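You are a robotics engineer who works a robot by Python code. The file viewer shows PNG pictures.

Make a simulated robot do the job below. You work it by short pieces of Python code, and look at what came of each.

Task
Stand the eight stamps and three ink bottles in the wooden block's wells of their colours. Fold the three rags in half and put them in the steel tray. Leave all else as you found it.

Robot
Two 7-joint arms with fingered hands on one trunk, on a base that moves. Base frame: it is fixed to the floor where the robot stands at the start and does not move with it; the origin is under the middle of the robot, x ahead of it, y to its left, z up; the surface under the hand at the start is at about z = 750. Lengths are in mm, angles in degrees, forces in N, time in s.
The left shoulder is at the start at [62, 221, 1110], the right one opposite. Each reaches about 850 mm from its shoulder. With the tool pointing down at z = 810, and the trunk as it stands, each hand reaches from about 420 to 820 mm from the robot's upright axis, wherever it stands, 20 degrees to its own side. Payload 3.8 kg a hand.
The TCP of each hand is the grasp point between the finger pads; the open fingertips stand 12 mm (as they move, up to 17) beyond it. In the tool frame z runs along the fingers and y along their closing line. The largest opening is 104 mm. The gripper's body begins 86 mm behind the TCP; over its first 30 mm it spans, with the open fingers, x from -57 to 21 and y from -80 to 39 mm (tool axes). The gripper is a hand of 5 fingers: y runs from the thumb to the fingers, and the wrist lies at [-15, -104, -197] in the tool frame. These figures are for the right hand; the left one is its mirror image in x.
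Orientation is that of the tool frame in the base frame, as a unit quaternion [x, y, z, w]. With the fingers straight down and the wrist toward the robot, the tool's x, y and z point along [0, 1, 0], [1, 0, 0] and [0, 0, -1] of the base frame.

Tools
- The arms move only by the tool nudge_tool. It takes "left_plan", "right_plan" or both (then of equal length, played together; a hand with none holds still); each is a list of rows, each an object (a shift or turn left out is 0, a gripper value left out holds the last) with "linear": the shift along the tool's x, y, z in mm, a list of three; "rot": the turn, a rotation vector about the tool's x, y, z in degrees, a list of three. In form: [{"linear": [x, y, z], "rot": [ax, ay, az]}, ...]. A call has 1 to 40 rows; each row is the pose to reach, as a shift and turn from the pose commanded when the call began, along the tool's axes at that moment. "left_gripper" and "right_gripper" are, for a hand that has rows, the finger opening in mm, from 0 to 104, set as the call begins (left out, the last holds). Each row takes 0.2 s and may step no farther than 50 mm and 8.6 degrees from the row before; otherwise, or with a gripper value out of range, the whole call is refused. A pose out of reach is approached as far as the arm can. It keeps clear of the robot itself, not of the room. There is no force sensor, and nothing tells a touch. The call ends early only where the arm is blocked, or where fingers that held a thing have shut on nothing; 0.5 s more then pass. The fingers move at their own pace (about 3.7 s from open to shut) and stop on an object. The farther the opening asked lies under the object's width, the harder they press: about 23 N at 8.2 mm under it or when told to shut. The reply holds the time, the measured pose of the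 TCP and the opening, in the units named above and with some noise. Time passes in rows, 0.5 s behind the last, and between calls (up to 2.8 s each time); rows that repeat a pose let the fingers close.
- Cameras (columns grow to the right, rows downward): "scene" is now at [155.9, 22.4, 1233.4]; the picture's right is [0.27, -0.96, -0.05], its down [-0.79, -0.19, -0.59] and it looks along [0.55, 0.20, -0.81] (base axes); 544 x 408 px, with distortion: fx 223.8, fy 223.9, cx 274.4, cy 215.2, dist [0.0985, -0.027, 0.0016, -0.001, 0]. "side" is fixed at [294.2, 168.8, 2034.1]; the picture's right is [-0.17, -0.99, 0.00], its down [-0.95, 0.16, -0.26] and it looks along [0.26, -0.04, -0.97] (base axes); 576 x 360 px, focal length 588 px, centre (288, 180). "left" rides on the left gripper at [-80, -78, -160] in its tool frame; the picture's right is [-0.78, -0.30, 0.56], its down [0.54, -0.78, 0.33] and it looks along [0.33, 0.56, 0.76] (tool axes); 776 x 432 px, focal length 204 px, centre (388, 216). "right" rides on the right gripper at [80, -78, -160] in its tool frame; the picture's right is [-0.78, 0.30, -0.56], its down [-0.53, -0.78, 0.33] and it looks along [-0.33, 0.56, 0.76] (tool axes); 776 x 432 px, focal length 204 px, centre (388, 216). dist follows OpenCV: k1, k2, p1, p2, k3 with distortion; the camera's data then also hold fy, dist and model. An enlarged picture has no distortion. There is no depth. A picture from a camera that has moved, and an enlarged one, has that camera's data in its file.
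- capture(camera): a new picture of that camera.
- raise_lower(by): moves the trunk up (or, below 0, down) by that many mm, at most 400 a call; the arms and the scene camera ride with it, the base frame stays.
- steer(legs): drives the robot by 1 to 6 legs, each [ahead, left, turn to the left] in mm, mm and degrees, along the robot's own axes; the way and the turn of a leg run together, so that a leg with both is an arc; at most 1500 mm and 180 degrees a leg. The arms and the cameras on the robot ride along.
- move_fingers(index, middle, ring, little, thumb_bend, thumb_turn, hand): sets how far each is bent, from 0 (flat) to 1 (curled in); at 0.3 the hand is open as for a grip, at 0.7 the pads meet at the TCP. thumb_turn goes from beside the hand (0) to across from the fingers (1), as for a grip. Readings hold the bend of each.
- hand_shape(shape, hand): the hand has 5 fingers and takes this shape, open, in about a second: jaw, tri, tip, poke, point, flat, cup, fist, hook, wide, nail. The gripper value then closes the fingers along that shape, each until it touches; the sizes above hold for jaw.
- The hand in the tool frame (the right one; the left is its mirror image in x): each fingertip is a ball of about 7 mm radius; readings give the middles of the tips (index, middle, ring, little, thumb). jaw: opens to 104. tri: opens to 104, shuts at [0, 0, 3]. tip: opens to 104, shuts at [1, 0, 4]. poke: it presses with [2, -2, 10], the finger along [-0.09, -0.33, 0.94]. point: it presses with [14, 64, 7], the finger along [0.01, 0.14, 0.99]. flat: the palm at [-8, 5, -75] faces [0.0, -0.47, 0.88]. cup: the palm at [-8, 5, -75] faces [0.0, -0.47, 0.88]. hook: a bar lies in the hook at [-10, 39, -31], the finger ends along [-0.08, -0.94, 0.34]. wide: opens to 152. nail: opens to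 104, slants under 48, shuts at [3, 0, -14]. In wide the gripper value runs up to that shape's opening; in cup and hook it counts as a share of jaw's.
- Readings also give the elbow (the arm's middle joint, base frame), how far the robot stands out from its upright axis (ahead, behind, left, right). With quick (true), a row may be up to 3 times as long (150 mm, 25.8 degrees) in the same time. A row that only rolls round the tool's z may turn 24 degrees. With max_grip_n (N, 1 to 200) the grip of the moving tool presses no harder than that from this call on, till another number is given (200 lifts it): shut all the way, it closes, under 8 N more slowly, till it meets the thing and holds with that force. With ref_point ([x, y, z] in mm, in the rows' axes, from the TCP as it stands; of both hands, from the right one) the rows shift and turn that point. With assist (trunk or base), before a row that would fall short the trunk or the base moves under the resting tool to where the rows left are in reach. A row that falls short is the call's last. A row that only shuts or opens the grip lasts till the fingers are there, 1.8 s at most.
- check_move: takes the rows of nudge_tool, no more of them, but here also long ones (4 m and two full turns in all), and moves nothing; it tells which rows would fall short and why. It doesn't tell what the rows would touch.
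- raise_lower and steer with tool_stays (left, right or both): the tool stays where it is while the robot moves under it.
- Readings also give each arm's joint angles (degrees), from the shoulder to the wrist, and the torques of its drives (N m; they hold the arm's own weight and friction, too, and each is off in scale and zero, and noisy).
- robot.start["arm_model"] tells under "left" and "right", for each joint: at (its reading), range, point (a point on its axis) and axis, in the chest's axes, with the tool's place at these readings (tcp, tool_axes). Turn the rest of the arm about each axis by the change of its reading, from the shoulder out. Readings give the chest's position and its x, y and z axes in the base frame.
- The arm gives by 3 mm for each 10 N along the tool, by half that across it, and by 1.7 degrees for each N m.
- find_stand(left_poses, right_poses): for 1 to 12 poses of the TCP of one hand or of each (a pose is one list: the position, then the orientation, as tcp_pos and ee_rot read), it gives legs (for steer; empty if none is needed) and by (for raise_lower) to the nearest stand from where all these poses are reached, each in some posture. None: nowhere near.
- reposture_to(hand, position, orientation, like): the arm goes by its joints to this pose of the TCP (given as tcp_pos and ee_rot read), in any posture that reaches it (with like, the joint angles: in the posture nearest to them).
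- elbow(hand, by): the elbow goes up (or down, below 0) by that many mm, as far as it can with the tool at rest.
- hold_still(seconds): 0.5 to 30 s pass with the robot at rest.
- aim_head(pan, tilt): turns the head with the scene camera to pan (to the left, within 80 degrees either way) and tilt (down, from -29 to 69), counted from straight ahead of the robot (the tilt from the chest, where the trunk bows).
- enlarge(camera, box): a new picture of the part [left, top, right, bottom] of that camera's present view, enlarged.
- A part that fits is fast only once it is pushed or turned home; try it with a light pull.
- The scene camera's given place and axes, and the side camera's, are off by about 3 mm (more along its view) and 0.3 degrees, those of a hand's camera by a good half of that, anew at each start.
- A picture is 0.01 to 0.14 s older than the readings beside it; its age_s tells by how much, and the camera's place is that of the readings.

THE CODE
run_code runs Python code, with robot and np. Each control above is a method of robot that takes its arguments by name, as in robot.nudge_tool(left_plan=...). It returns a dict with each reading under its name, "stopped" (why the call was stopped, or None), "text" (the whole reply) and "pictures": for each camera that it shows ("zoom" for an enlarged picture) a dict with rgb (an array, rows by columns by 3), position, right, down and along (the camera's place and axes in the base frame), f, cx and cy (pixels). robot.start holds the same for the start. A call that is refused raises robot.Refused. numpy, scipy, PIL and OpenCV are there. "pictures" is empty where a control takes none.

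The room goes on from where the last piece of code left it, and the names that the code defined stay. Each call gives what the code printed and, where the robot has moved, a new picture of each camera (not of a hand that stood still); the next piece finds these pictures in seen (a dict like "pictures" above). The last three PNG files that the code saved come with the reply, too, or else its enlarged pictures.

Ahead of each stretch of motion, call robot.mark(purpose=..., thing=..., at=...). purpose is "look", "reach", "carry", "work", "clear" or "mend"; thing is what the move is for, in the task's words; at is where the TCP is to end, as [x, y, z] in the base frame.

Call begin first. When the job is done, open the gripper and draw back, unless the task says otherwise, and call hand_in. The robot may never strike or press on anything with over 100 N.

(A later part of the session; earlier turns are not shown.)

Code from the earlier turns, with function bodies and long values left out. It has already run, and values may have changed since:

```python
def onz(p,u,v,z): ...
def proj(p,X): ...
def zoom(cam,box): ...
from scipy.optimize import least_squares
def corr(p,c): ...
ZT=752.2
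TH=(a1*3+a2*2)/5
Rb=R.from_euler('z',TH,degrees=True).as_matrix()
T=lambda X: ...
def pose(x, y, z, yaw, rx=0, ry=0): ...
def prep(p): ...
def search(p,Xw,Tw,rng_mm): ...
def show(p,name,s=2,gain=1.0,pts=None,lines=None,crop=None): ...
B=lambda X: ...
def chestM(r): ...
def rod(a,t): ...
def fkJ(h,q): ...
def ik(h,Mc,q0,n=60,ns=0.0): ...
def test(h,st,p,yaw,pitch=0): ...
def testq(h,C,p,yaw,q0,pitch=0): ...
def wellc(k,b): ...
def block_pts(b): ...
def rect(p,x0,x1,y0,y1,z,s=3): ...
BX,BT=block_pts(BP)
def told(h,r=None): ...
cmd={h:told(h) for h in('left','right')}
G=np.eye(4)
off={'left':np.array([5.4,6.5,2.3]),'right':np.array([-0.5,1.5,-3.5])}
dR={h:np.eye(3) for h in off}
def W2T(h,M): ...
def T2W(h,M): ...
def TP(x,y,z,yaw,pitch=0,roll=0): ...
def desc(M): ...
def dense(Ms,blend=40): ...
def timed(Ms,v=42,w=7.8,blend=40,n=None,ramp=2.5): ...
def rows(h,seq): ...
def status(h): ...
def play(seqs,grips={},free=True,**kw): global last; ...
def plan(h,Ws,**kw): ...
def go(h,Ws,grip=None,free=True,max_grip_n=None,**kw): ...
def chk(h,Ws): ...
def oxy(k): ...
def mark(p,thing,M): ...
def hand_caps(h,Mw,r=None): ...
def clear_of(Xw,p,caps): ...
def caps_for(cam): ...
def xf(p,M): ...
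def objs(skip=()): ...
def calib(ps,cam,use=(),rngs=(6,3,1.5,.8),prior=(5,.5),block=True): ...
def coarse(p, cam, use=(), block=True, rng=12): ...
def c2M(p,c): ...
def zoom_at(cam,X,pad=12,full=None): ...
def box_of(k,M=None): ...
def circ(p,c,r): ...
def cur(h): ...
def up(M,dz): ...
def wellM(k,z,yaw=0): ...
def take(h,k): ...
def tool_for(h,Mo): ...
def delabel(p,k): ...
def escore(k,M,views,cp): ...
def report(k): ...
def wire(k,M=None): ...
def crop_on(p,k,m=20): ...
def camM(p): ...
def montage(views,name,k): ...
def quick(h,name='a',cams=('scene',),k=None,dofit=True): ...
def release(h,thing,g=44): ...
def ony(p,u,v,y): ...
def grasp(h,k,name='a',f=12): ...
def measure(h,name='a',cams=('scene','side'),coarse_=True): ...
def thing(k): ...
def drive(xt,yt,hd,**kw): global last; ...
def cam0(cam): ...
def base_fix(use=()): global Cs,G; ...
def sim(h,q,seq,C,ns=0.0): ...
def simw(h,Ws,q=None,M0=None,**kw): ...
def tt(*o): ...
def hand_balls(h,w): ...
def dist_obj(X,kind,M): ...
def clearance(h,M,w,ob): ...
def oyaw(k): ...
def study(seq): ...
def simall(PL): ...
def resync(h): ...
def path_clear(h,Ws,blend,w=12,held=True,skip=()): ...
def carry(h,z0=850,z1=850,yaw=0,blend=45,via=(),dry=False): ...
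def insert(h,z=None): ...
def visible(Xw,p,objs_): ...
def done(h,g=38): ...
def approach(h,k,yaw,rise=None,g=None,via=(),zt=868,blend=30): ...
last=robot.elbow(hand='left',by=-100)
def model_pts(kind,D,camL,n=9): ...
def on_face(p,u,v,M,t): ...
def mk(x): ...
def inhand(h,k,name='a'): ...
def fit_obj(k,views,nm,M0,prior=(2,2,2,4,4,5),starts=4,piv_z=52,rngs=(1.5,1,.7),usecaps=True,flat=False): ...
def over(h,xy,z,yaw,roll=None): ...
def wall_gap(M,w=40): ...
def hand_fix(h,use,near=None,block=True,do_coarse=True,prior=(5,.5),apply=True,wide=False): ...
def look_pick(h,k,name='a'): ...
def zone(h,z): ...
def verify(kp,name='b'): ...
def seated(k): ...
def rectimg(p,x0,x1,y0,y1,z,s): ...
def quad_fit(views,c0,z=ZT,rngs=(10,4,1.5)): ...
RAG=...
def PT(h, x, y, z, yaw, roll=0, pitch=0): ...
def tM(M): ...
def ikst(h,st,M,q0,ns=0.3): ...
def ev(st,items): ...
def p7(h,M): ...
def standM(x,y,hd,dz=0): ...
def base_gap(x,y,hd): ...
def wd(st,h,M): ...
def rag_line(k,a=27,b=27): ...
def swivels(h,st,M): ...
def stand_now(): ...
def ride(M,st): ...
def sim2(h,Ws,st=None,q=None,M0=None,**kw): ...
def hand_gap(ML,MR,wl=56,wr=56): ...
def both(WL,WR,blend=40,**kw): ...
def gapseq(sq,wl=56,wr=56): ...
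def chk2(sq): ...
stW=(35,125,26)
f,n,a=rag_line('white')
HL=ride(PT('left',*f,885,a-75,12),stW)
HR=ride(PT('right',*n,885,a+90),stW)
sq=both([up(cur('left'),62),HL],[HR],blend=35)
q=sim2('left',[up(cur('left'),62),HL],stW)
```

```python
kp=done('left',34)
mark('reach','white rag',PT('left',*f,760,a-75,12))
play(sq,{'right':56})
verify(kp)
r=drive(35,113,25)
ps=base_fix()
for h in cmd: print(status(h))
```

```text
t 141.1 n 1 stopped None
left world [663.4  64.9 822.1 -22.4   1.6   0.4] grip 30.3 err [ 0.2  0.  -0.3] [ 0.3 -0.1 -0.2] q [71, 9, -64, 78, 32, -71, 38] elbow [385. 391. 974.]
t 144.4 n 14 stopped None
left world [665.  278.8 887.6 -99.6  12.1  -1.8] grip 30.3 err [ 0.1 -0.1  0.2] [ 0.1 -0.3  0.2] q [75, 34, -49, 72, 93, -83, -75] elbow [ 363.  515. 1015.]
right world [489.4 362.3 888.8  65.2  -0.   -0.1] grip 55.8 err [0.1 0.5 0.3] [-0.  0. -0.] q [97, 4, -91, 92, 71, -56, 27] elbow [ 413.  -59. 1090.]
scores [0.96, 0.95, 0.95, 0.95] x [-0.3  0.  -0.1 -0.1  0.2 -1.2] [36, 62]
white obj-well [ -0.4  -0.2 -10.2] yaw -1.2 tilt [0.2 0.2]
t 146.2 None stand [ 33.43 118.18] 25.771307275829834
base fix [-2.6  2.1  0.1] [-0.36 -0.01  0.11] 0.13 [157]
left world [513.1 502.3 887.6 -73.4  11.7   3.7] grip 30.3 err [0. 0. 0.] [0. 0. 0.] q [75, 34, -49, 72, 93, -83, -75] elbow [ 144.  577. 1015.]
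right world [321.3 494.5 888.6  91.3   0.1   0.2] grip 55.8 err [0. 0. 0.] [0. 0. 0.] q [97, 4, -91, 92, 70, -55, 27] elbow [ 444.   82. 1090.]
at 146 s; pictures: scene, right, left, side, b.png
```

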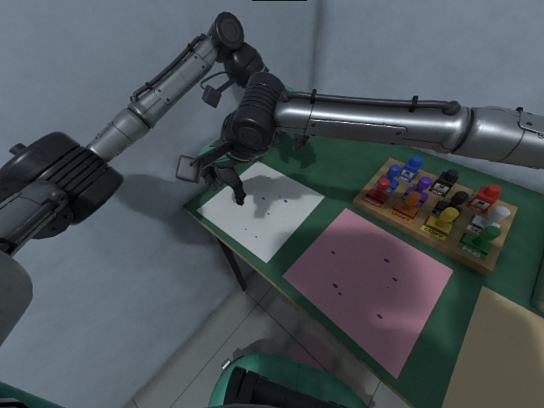

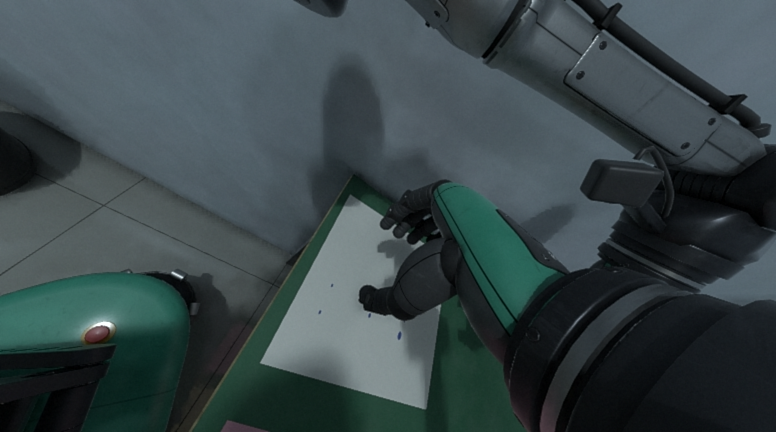

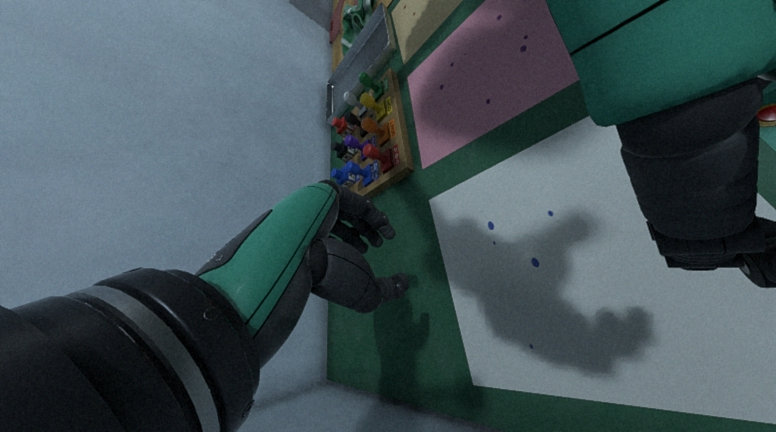

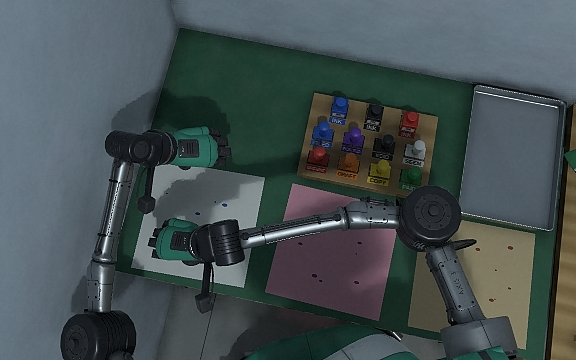

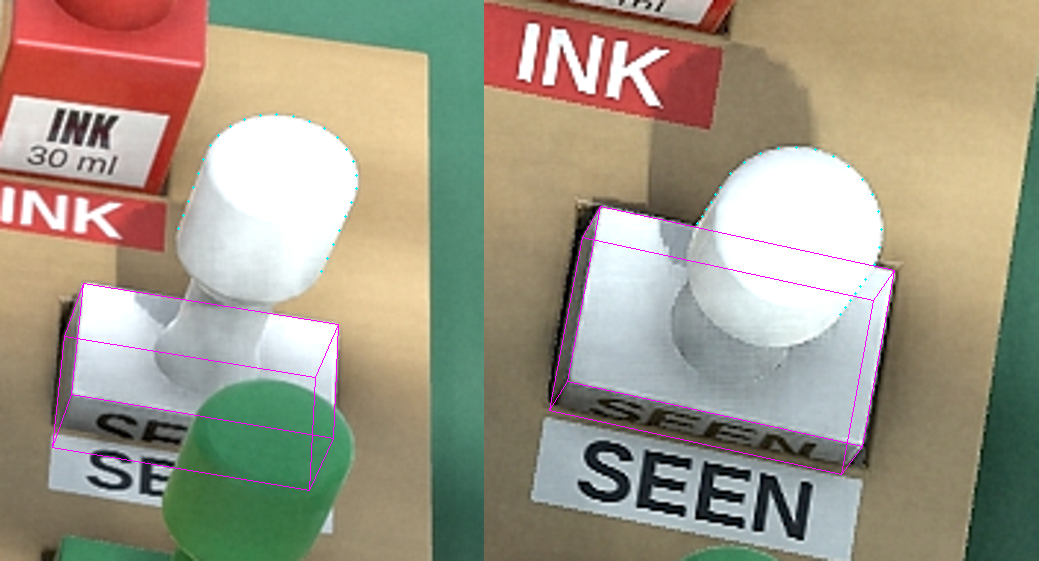

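```python
def edge_pts(quads,n=40):
    P=[];Tn=[]
    for c,z in quads:
        for i in range(4):
            A,Bb=c[i],c[(i+1)%4]; s=np.linspace(.04,.96,n)[:,None]; P.append(np.c_[A+(Bb-A)*s,np.full(n,z)]@Rb.T); Tn.append(np.tile(B([*(Bb-A)/np.linalg.norm(Bb-A),0]),(n,1)))
    return np.concatenate(P),np.concatenate(Tn)
def hand_fix2(h,quads,name=None,block=True,prior=(6,.4),rngs=(10,5,2.5,1.2,.8),boxes=([0,0,388,216],[388,0,776,216],[0,216,388,432],[388,216,776,432])):
    A=cam0(h); ps=[xf(zoom(h,b),A) for b in boxes]; X,Tn=edge_pts(quads); caps=caps_for(h); c=np.zeros(6)
    for p in ps: prep(p)
    for rg in rngs:
        obs=[]
        for p in ps:
            q=corr(p,c); Xw,Tw=(np.r_[X,BX],np.r_[Tn,BT]) if block and rg<2 else (X,Tn); uv=proj(q,Xw);H,W=p['rgb'].shape[:2]
            v=(uv[:,0]>4)&(uv[:,0]<W-4)&(uv[:,1]>4)&(uv[:,1]<H-4)&((Xw-q['position'])@q['along']>50); Xw=Xw[v];Tw=Tw[v]
            if len(Xw)<4: continue
            v=visible(Xw,q,objs())&clear_of(Xw,q,caps); Xw=Xw[v];Tw=Tw[v]
            if len(Xw)<4: continue
            e,nr,ok,w,sc=search(q,Xw,Tw,rg); obs.append((p,Xw[ok],e[ok],nr[ok],w[ok],sc))
        f_=lambda c:np.concatenate([((proj(corr(p,c),X_)-e)*nr).sum(1)*w/sc for p,X_,e,nr,w,sc in obs]+[c[:3]/prior[0]*.3,c[3:]/prior[1]*.3])
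        so=least_squares(f_,c,loss='cauchy',f_scale=max(rg/5,.25));c=so.x
    A=c2M(ps[0],c)@A; V=A@told(h); old=T2W(h,told(h)); Q=G@V; off[h]=told(h)[:3,3]-Q[:3,3]; dR[h]=Q[:3,:3].T@told(h)[:3,:3]
    print(h,'visual',desc(V),'change',T(V[:3,3]-old[:3,3]).round(1),'rot',c[3:].round(2),'res',round(float(np.median(abs(so.fun))),2),sum(len(o[1]) for o in obs),'off',off[h].round(1))
    if name:
        p=xf(robot.capture(camera=h)['pictures'][h],A); show(p,name+'.png',1.6,2,pts=X[((X-p['position'])@p['along']>50)])
    resync(h)
flat=lambda *ks:[(RAG[k],ZT) for k in ks]
hand_fix2('left',flat('white','pink','tan'),'a');hand_fix2('right',flat('white','pink'),'b')
```

```text
left visual [518.7 500.4 886.8 -73.7  11.4   3.1] change [ 5.6 -1.9 -0.7] rot [-0.38  0.5  -0.29] res 0.06 383 off [6.4 6.7 6. ]
right visual [322.3 497.5 888.8  91.2   0.2   0.3] change [1.1 3.  0.2] rot [ 0.09 -0.16 -0.05] res 0.01 108 off [-2.3  1.7 -3.7]
at 146 s; pictures: a.png, b.png
```

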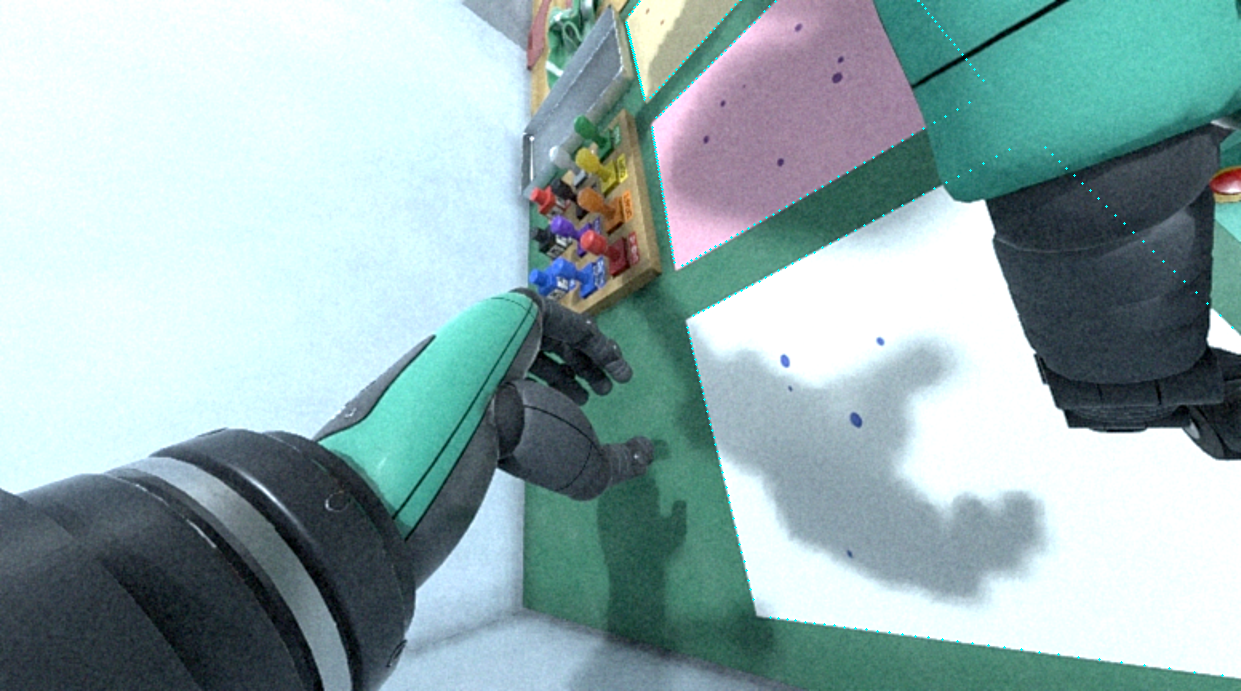

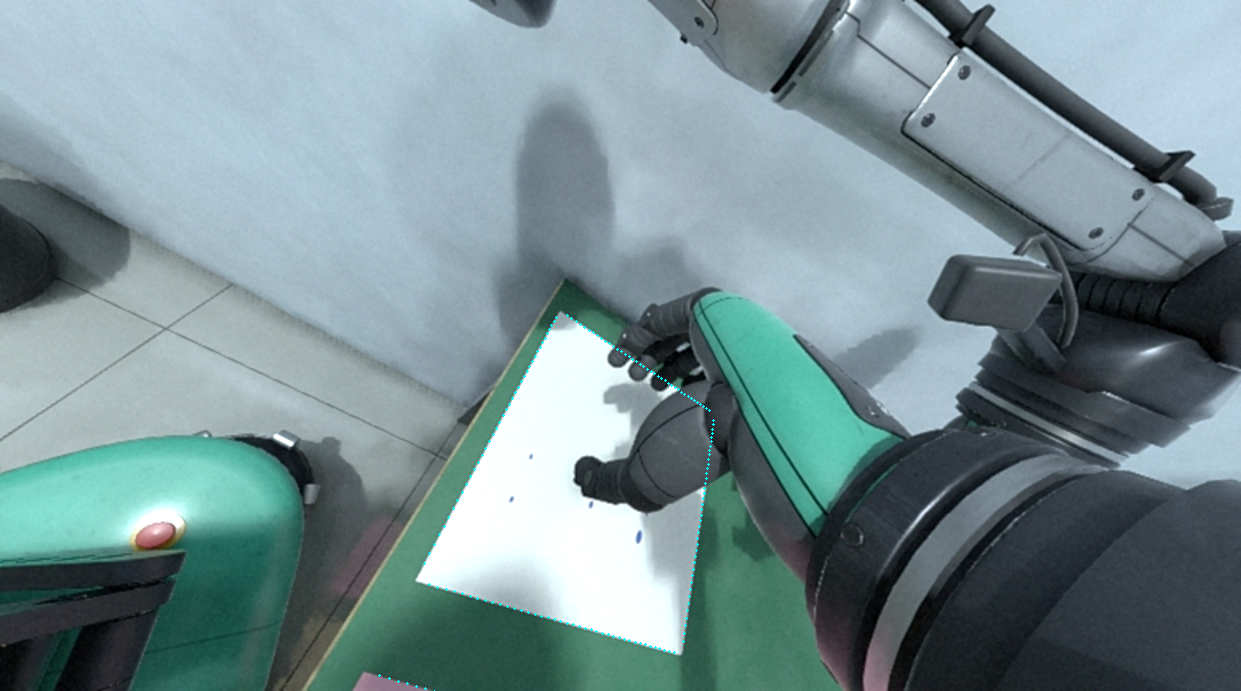

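```python
pr=xf(seen['right'],cam0('right'));print('dark thing on floor',T(onz(pr,31,165,0)),T(onz(pr,10,190,0)))
def rag_poses(k,z,ly=-75,lr=12,a_=27,b_=27):
    f,n,a=rag_line(k,a_,b_); return PT('left',*f,z,a+ly,lr,1.5),PT('right',*n,z,a+90,0,1.0)
ML,MR=rag_poses('white',769)
sq=both([up(ML,40),ML],[up(MR,40),MR],blend=30);print(gapseq(sq));sim2('left',[ML])
play(sq,{'left':56})
hand_fix2('left',flat('white','pink','tan'),'a',rngs=(4,2,1,.8));hand_fix2('right',flat('white','pink'),'b',rngs=(4,2,1,.8))
for h in cmd:
    V=T2W(h,told(h));print(h,[T(V[:3,:3]@t+V[:3,3]).round(1).tolist() for t in np.array(last[h+'_fingertips'])])
```

```text
dark thing on floor [-489.65  555.29    0.  ] [-455.14  472.65    0.  ]
28
   left q [ 65.  33. -50.  65.  92. -74. -86.] maxerr 0.1 minmargin 33 elbow [130. 566. 973.] ymax 577.0 zmin 973.0 wrist [455. 616. 970.]
t 147.9 n 6 stopped None
left world [510.7 511.3 771.3 -73.2  11.7   2. ] grip 56.1 err [-1.3  0.2 -0.1] [ 0.1  0.2 -0.2] q [64, 32, -49, 65, 91, -75, -86] elbow [131. 564. 972.]
right world [316.7 506.8 772.2  91.7   0.    1. ] grip 55.8 err [-1.2  0.7 -0.4] [-0.  -0.  -0.3] q [86, 1, -99, 84, 60, -45, 28] elbow [ 426.   92. 1031.]
left visual [510.  510.8 771.8 -73.3  11.6   1.9] change [-0.7 -0.5  0.4] rot [-0.1   0.11 -0.01] res 0.12 284 off [7.3 6.9 5.5]
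right visual [317.3 507.3 772.1  91.7   0.    1. ] change [ 0.6  0.5 -0. ] rot [ 0.01 -0.01 -0.01] res 0.02 45 off [-3.   1.4 -3.6]
left [[514.7, 476.0, 767.5], [531.2, 480.9, 770.7], [545.9, 485.0, 777.1], [558.0, 486.4, 792.9], [500.4, 544.5, 767.5]]
right [[309.6, 542.6, 770.0], [327.4, 543.2, 768.3], [343.3, 543.0, 772.8], [359.2, 546.6, 786.1], [318.8, 471.2, 768.3]]
at 148 s; pictures: scene, right, left, side, a.png, b.png
```

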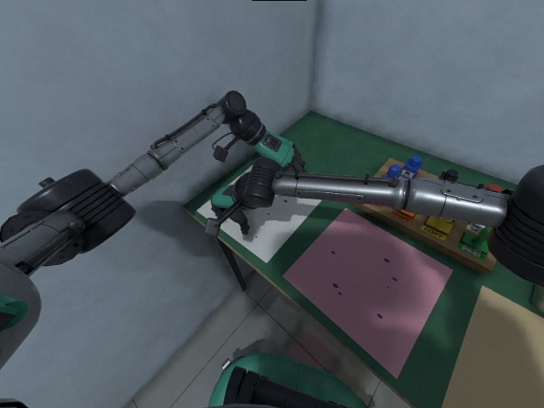

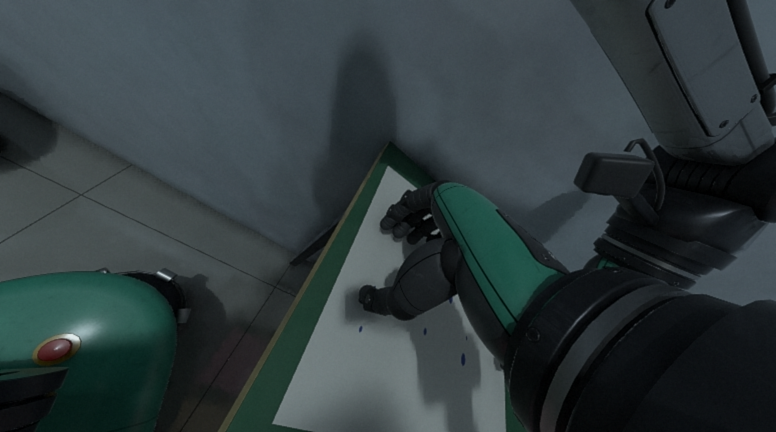

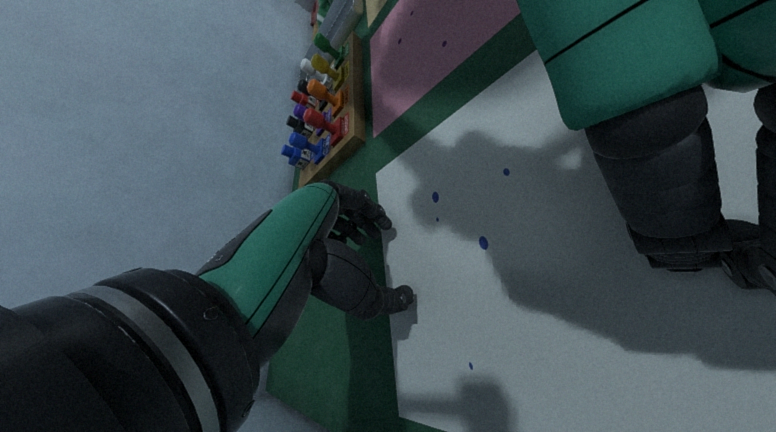

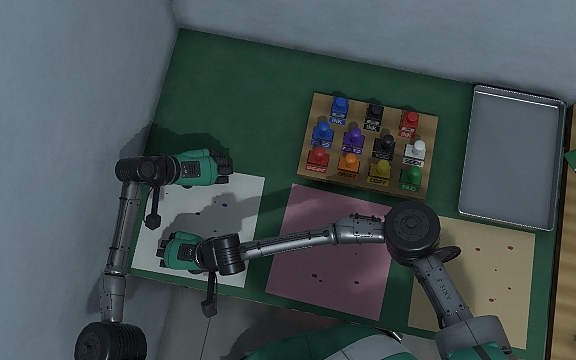

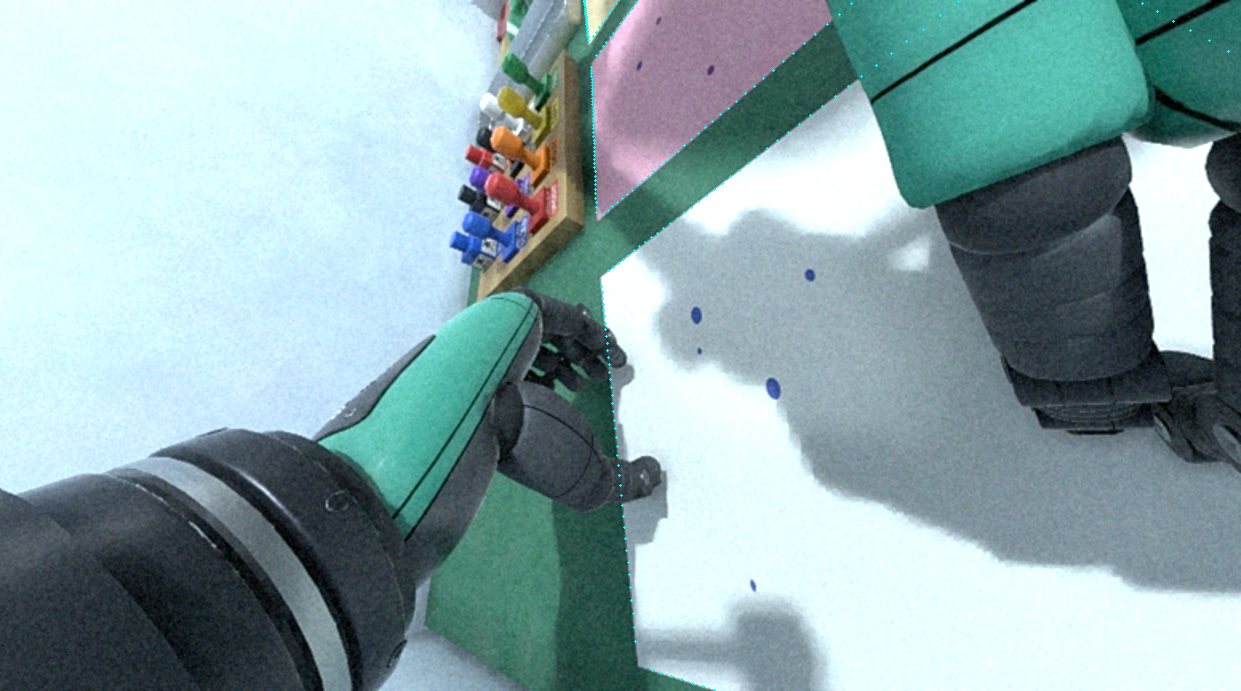

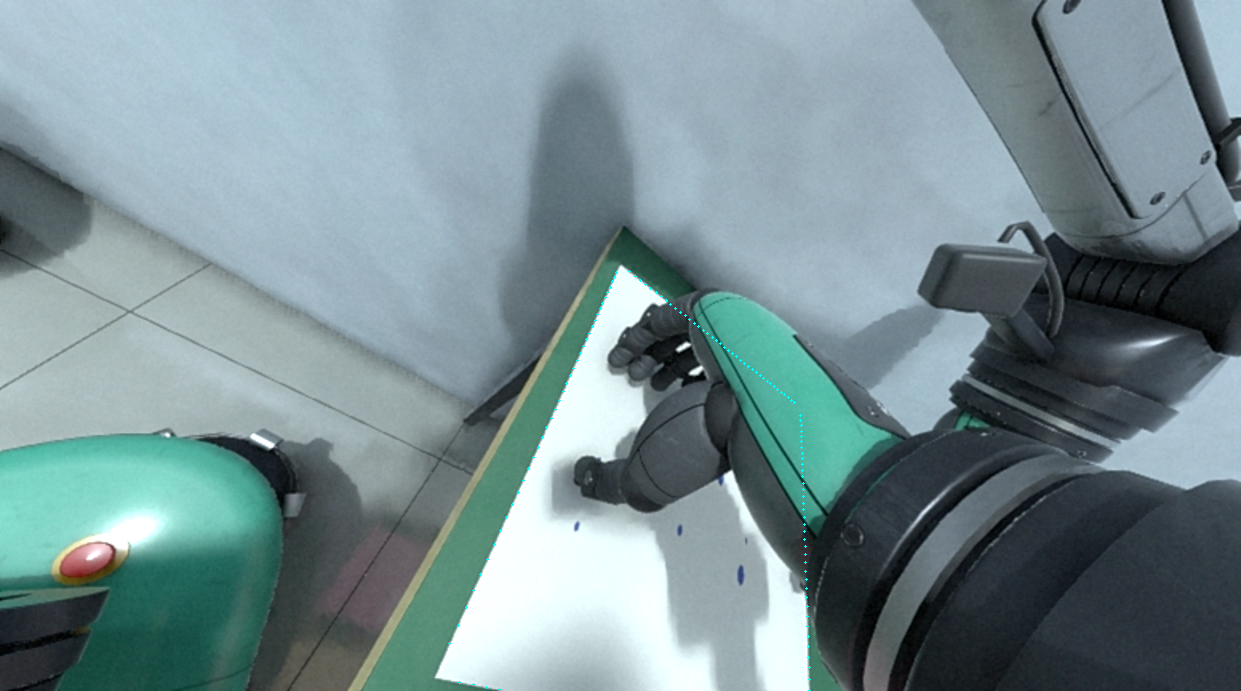

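```python
def tipsw(h):
    V=T2W(h,told(h));return [T(V[:3,:3]@t+V[:3,3]).round(1).tolist() for t in np.array(last[h+'_fingertips'])]
tq0={h:np.array(last[h+'_joint torques']) for h in cmd}
def force(h,t0):
    C=chestM(last);E,P,J=fkJ(h,last[h+'_joint angles']);Jv=C[:3,:3]@J[:3]/1000
    return T(np.linalg.lstsq(Jv.T,-(np.array(last[h+'_joint torques'])-t0),rcond=None)[0]).round(1)
ML,MR=rag_poses('white',757.8)
play({'left':[W2T('left',up(ML,d)) for d in(5,1.5,0)],'right':[W2T('right',up(MR,d)) for d in(5,1.5,0)]})
for h in cmd: print(h,tipsw(h),last[h+'_bend'],force(h,tq0[h]))
show(zoom('left',[330,170,480,340]),'a.png',1.6,2);show(zoom('right',[320,170,470,340]),'b.png',1.6,2)
```

```text
t 149.1 n 3 stopped None
left world [512.4 510.4 762.4 -72.8  12.1   2.6] grip 56.1 err [ 0.  -1.2  2.2] [ 0.4 -0.3  0.3] q [64, 32, -49, 65, 90, -73, -87] elbow [131. 562. 968.]
right world [317.7 505.8 764.2  92.2   0.    0.9] grip 56.1 err [-0.6 -0.6  2.9] [-0.1 -0.   0.2] q [85, 1, -100, 83, 60, -44, 27] elbow [ 425.   91. 1027.]
left [[517.5, 475.8, 757.8], [534.0, 480.8, 761.2], [548.5, 485.0, 767.7], [560.5, 486.3, 783.6], [502.6, 544.2, 758.4]] [0.48, 0.48, 0.49, 0.48, 0.48, 1.0] [-0.8 -0.1  2.8]
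right [[309.6, 541.1, 762.0], [327.4, 541.8, 760.3], [343.3, 541.7, 764.8], [359.3, 545.5, 778.1], [320.5, 469.8, 760.8]] [0.48, 0.48, 0.49, 0.48, 0.49, 1.0] [ 1.4 -1.4  6.3]
at 149 s; pictures: scene, right, left, side, a.png, b.png
```

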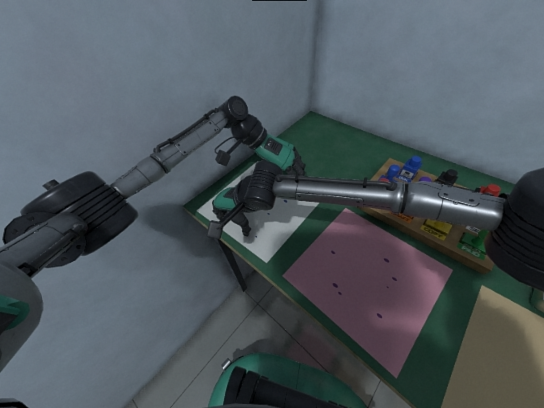

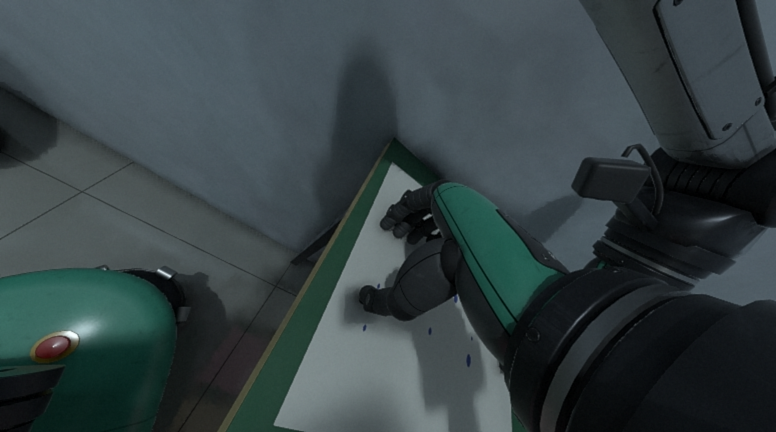

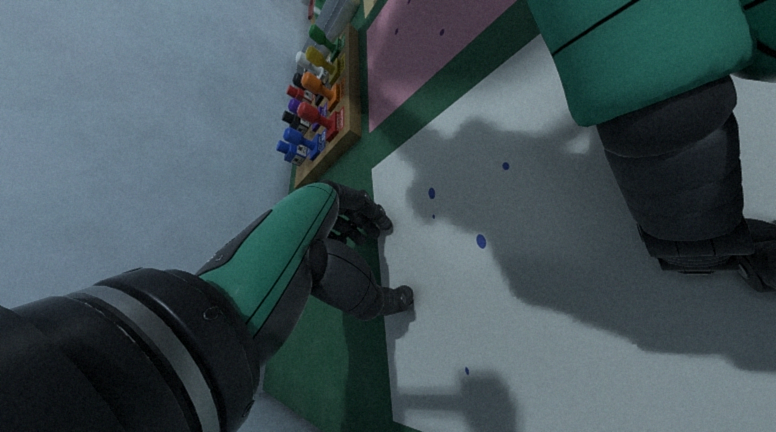

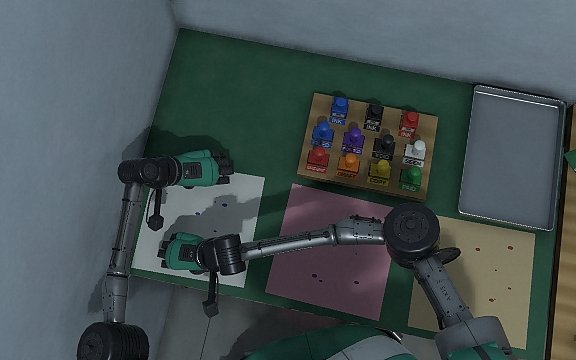

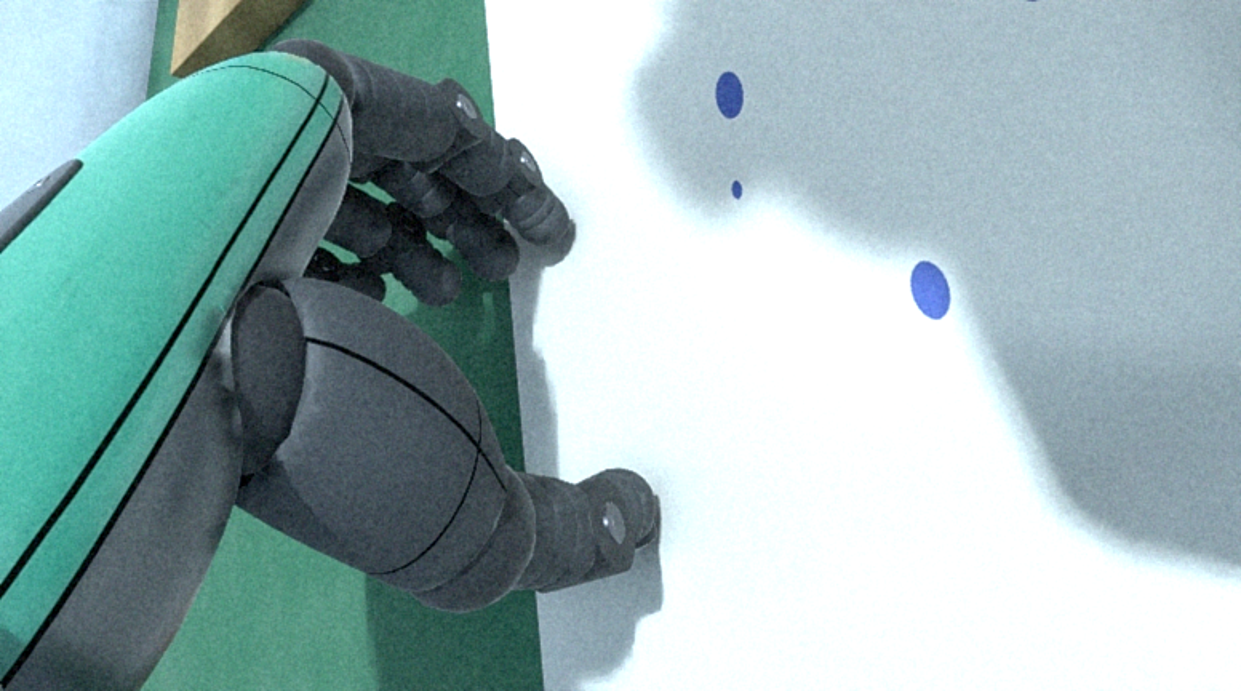

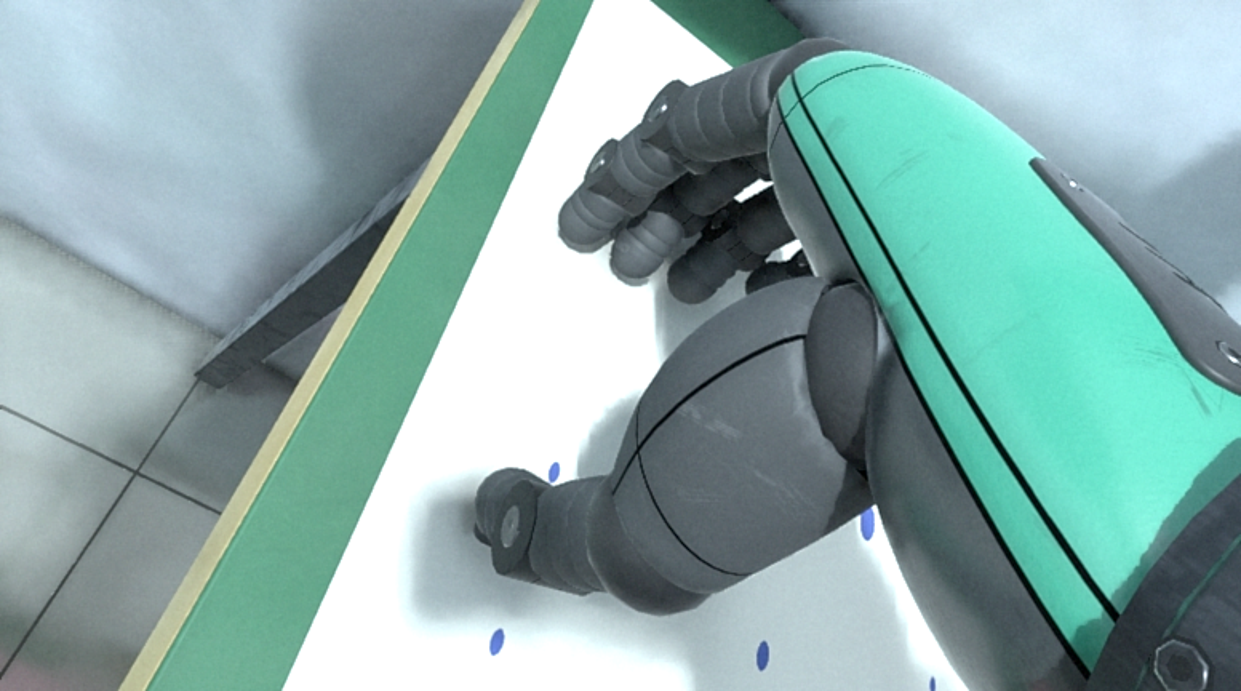

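```python
import inspect
for h in ('left','right'):
    print(h, desc(cmd[h]))
    status(h)
print(last['text'])
```

```text
left [517.1 520.3 765.7 -72.8  12.8   2.4]
right [315.5 506.4 757.7  92.2  -0.5   0.6]
clock: 149.1
left_tcp_pos: [671.2, 294.8, 767.9]
left_ee_rot: [0.993, -0.033, 0.115, 0.013]
left_grip_width: 56.1
left_shape: jaw
left_bend: [0.48, 0.48, 0.49, 0.48, 0.48, 1.0]
left_fingertips: [[-6.4, 34.5, 4.0], [11.1, 34.7, 4.3], [27.3, 35.1, 1.2], [42.2, 37.7, -11.8], [-0.1, -35.2, 3.4]]
left_joint angles: [63.5, 32.0, -49.4, 64.6, 90.5, -73.2, -86.6]
left_joint torques: [12.23, 4.03, 5.03, 2.73, 0.49, 0.36, 0.08]
left_elbow: [327.0, 475.9, 968.0]
right_tcp_pos: [477.8, 356.0, 760.6]
right_ee_rot: [0.165, 0.986, 0.005, -0.003]
right_grip_width: 56.1
right_shape: jaw
right_bend: [0.48, 0.48, 0.49, 0.48, 0.49, 1.0]
right_fingertips: [[6.7, 35.5, 2.8], [-11.1, 35.5, 4.5], [-27.0, 34.9, 0.0], [-43.1, 38.3, -13.2], [-1.5, -36.1, 2.9]]
right_joint angles: [85.2, 0.6, -99.6, 83.4, 59.8, -43.9, 26.8]
right_joint torques: [12.32, -2.23, 4.19, 0.63, 0.16, 0.24, 0.13]
right_elbow: [429.0, -70.1, 1027.0]
left joints allow a turn about the tool's z of: [90.0, -80.0]
right joints allow a turn about the tool's z of: [80.0, -70.0]
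trunk travel left (down, up): [-191.0, 266.0]
robot x, y, heading: [72.8, 99.1, 4.5]
stands out: [650.0, 380.0, 430.0, 340.0]
chest position: [95.2, 101.0, 1116.5]
chest axes: [[0.9805, 0.0715, -0.1832], [-0.0727, 0.9974, 0.0003], [0.1827, 0.013, 0.9831]]
head pan, tilt: [15.8, 43.9]
at 149 s; pictures: none, as the robot has not moved
```

```python
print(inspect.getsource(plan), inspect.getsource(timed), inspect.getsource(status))
r=play({'left':[cmd['left']]*2,'right':[cmd['right']]*2},{'left':0,'right':0},max_grip_n=18)
print(r['text'])
```

```text
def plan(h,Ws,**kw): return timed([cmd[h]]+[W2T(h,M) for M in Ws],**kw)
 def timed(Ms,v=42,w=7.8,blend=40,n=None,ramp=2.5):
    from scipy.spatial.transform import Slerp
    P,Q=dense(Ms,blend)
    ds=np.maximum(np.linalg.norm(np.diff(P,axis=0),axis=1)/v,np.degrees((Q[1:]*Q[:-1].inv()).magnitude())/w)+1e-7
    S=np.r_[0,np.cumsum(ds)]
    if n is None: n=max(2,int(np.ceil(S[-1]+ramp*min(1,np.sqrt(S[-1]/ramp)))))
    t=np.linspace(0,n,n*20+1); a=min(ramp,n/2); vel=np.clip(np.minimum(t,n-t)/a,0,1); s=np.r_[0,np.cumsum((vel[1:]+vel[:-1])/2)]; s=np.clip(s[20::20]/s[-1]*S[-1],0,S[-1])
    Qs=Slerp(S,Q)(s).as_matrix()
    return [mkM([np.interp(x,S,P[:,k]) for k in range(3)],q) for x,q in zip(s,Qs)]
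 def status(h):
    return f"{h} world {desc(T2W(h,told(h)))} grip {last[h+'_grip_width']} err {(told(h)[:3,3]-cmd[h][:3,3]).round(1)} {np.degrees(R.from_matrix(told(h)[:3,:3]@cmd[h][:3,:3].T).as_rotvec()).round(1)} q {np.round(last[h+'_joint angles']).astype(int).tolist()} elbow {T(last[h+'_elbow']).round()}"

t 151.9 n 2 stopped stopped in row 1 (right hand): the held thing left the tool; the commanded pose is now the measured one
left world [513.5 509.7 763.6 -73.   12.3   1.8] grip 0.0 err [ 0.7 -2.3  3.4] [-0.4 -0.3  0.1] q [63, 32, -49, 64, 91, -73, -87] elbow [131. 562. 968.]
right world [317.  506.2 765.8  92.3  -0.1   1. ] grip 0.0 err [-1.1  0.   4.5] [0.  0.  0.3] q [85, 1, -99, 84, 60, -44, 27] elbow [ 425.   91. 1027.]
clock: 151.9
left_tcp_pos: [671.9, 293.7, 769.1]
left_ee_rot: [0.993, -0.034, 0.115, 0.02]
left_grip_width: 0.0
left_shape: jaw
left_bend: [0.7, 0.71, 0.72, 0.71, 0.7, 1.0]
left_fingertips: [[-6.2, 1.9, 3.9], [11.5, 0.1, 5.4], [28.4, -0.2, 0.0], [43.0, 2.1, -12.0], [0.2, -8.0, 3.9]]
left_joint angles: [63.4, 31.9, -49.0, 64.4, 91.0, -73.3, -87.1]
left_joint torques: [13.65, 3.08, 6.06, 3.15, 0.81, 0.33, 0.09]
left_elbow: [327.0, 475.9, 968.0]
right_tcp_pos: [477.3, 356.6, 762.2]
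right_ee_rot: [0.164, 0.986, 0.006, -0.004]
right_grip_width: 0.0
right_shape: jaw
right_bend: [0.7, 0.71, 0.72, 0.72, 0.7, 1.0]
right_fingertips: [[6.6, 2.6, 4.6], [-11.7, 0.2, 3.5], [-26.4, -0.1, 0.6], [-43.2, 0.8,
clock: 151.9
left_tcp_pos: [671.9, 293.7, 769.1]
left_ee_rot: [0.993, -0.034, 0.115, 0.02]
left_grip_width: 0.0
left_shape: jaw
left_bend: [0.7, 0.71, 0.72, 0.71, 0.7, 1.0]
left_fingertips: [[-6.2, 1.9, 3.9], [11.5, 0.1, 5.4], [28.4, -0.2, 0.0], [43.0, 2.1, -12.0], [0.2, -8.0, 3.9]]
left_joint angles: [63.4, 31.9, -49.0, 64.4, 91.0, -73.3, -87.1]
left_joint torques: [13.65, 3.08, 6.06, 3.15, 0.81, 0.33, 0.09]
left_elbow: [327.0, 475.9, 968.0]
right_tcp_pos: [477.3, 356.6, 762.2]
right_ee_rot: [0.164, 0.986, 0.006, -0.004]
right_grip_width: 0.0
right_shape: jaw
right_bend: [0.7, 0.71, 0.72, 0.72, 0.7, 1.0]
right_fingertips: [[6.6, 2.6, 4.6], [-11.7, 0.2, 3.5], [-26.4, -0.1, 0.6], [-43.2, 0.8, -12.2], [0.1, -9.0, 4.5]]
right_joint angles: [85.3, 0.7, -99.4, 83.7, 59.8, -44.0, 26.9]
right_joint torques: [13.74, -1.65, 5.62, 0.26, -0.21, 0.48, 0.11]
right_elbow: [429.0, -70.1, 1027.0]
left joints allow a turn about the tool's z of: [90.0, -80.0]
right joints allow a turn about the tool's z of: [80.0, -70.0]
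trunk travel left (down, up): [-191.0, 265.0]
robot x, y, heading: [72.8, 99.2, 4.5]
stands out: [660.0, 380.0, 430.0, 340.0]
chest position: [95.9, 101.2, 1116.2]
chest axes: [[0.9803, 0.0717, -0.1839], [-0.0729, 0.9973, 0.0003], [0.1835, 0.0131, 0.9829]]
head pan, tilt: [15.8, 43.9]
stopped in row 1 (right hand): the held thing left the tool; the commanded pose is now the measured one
at 152 s; pictures: scene, right, left, side
```

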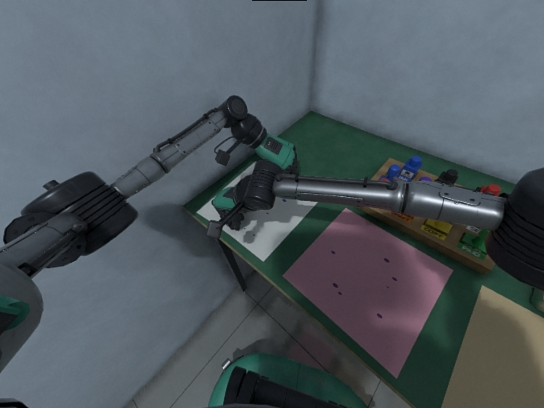

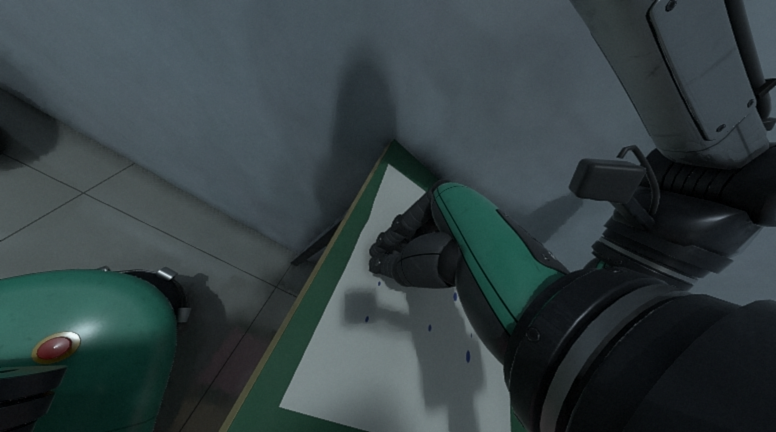

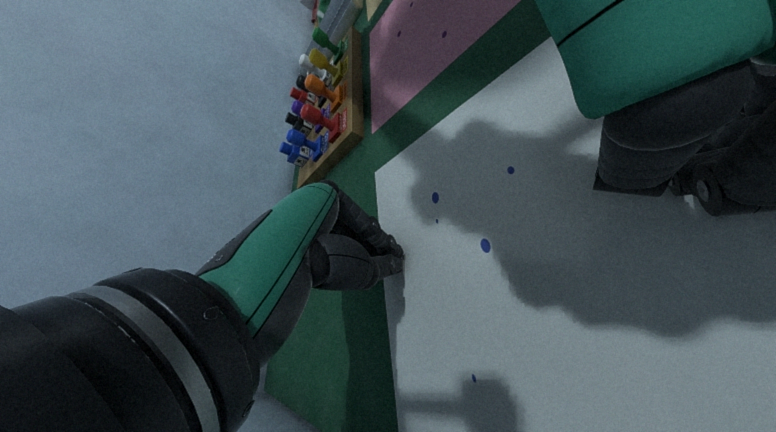

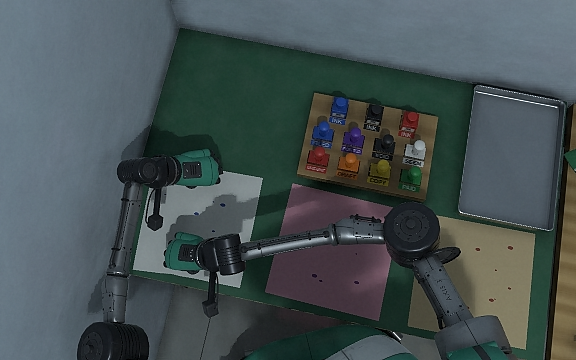

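```python
from PIL import Image
def sv(p,name,gain=1.0,s=1):
    a=np.clip(p['rgb'].astype(float)*gain,0,255).astype(np.uint8); im=Image.fromarray(a); 
    if s!=1: im=im.resize((int(im.width*s),int(im.height*s)),Image.LANCZOS)
    im.save(name)
sv(zoom('left',[320,190,480,320]),'a.png',2)
sv(zoom('right',[310,190,470,320]),'b.png',2.5)
sv(zoom('side',[120,130,290,300]),'c.png',1.6)
print(force('left',tq0['left']),force('right',tq0['right']))
print(tipsw('left'),tipsw('right'))
```

```text
[-1.8  0.6  0.6] [-0.1 -1.6  3.4]
[[509.1, 506.2, 758.5], [525.4, 513.1, 760.8], [539.9, 518.2, 769.7], [551.6, 519.9, 784.6], [512.2, 517.5, 759.6]] [[310.3, 508.6, 761.3], [328.7, 506.9, 762.3], [343.4, 507.1, 765.2], [360.1, 508.5, 778.0], [317.2, 497.3, 761.2]]
at 155 s; pictures: a.png, b.png, c.png
```

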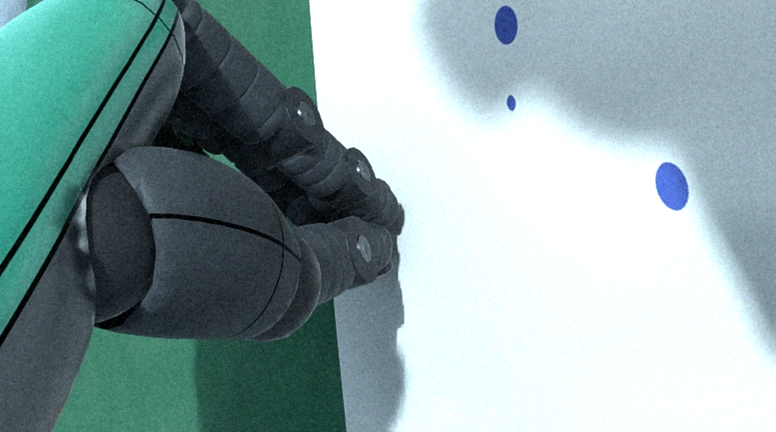

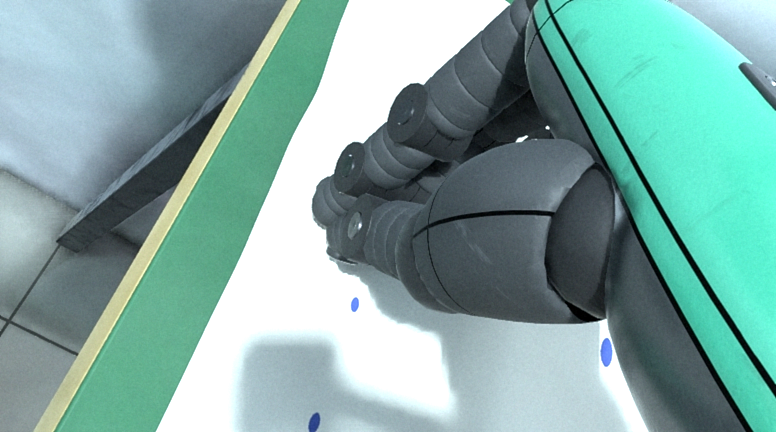

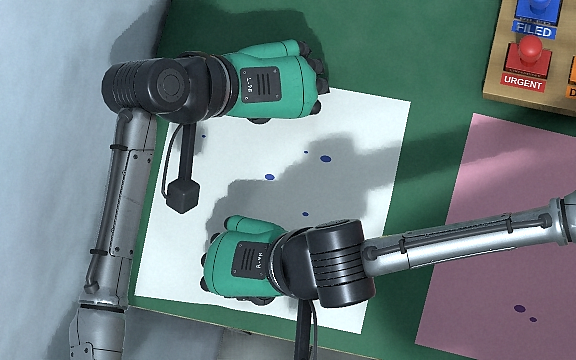

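```python
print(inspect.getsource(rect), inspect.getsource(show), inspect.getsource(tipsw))
import cv2
def rectshow(p,name,x0,x1,y0,y1,z=752.2,s=2.5,gain=1.3,polys=(),pts=()):
    a=rect(p,x0,x1,y0,y1,z,s); a=np.clip(a.astype(float)*gain,0,255).astype(np.uint8).copy()
    f=lambda q:(int(round((y1-q[1])*s)),int(round((x1-q[0])*s)))
    for P in polys:
        for i in range(len(P)): cv2.line(a,f(P[i]),f(P[(i+1)%len(P)]),(255,0,0),1)
    for q in pts: cv2.circle(a,f(q),3,(255,255,0),-1)
    return a
ims=[]
for cam,box in (('side',[120,130,290,300]),('right',[250,130,560,432]),('left',[330,0,776,432])):
    p=xf(zoom(cam,box),cam0(cam)); ims.append(rectshow(p,'',260,570,360,670,s=2,polys=[RAG['white']],pts=tipsw('left')+tipsw('right'),gain=1.5))
Image.fromarray(np.concatenate(ims,1)).save('a.png')
```

```text
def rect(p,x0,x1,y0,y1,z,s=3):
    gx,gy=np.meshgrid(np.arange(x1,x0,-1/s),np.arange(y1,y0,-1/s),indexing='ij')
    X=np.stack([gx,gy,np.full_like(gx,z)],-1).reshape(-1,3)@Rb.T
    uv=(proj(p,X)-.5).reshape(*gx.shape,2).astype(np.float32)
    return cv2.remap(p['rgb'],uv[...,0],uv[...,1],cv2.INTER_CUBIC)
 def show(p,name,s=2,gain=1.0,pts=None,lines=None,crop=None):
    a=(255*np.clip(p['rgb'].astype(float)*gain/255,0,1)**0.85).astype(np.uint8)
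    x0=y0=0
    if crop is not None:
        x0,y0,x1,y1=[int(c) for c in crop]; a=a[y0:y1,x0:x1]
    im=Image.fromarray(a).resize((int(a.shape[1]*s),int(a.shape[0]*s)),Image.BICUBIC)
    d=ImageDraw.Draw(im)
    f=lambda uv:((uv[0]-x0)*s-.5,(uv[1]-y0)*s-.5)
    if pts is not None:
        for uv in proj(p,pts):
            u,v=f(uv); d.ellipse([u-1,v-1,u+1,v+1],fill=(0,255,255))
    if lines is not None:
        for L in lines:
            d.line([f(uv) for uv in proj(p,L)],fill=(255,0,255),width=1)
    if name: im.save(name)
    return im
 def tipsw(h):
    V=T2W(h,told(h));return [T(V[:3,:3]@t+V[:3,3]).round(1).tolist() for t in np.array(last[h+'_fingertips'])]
at 157 s; pictures: a.png
```

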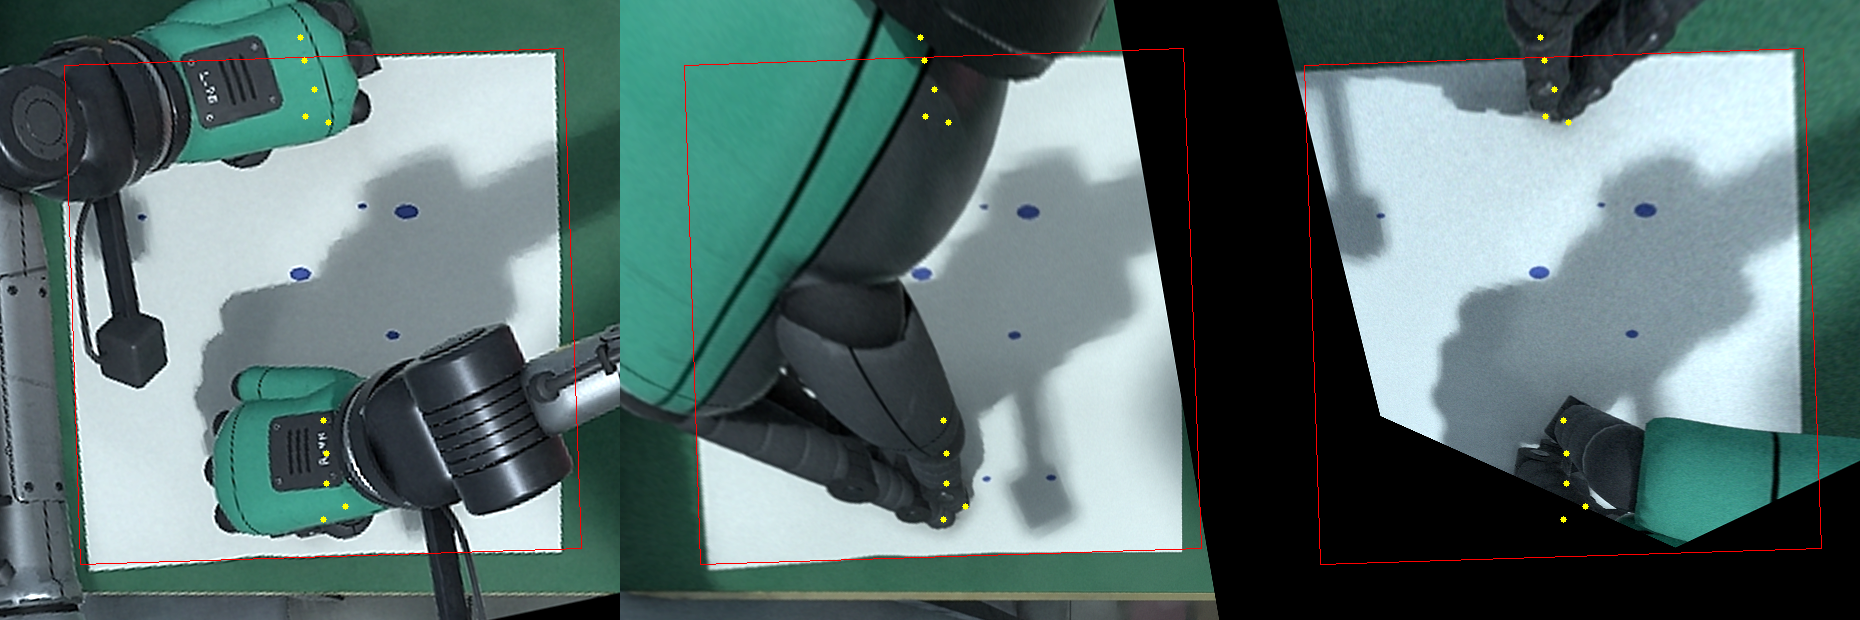

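```python
sv(zoom('left',[570,130,776,245]),'a.png',2.5)
sv(zoom('right',[345,225,435,300]),'b.png',1.7)
sv(zoom('scene',[190,160,290,260]),'c.png',1.8)
```

```text
at 159 s; pictures: a.png, b.png, c.png
```

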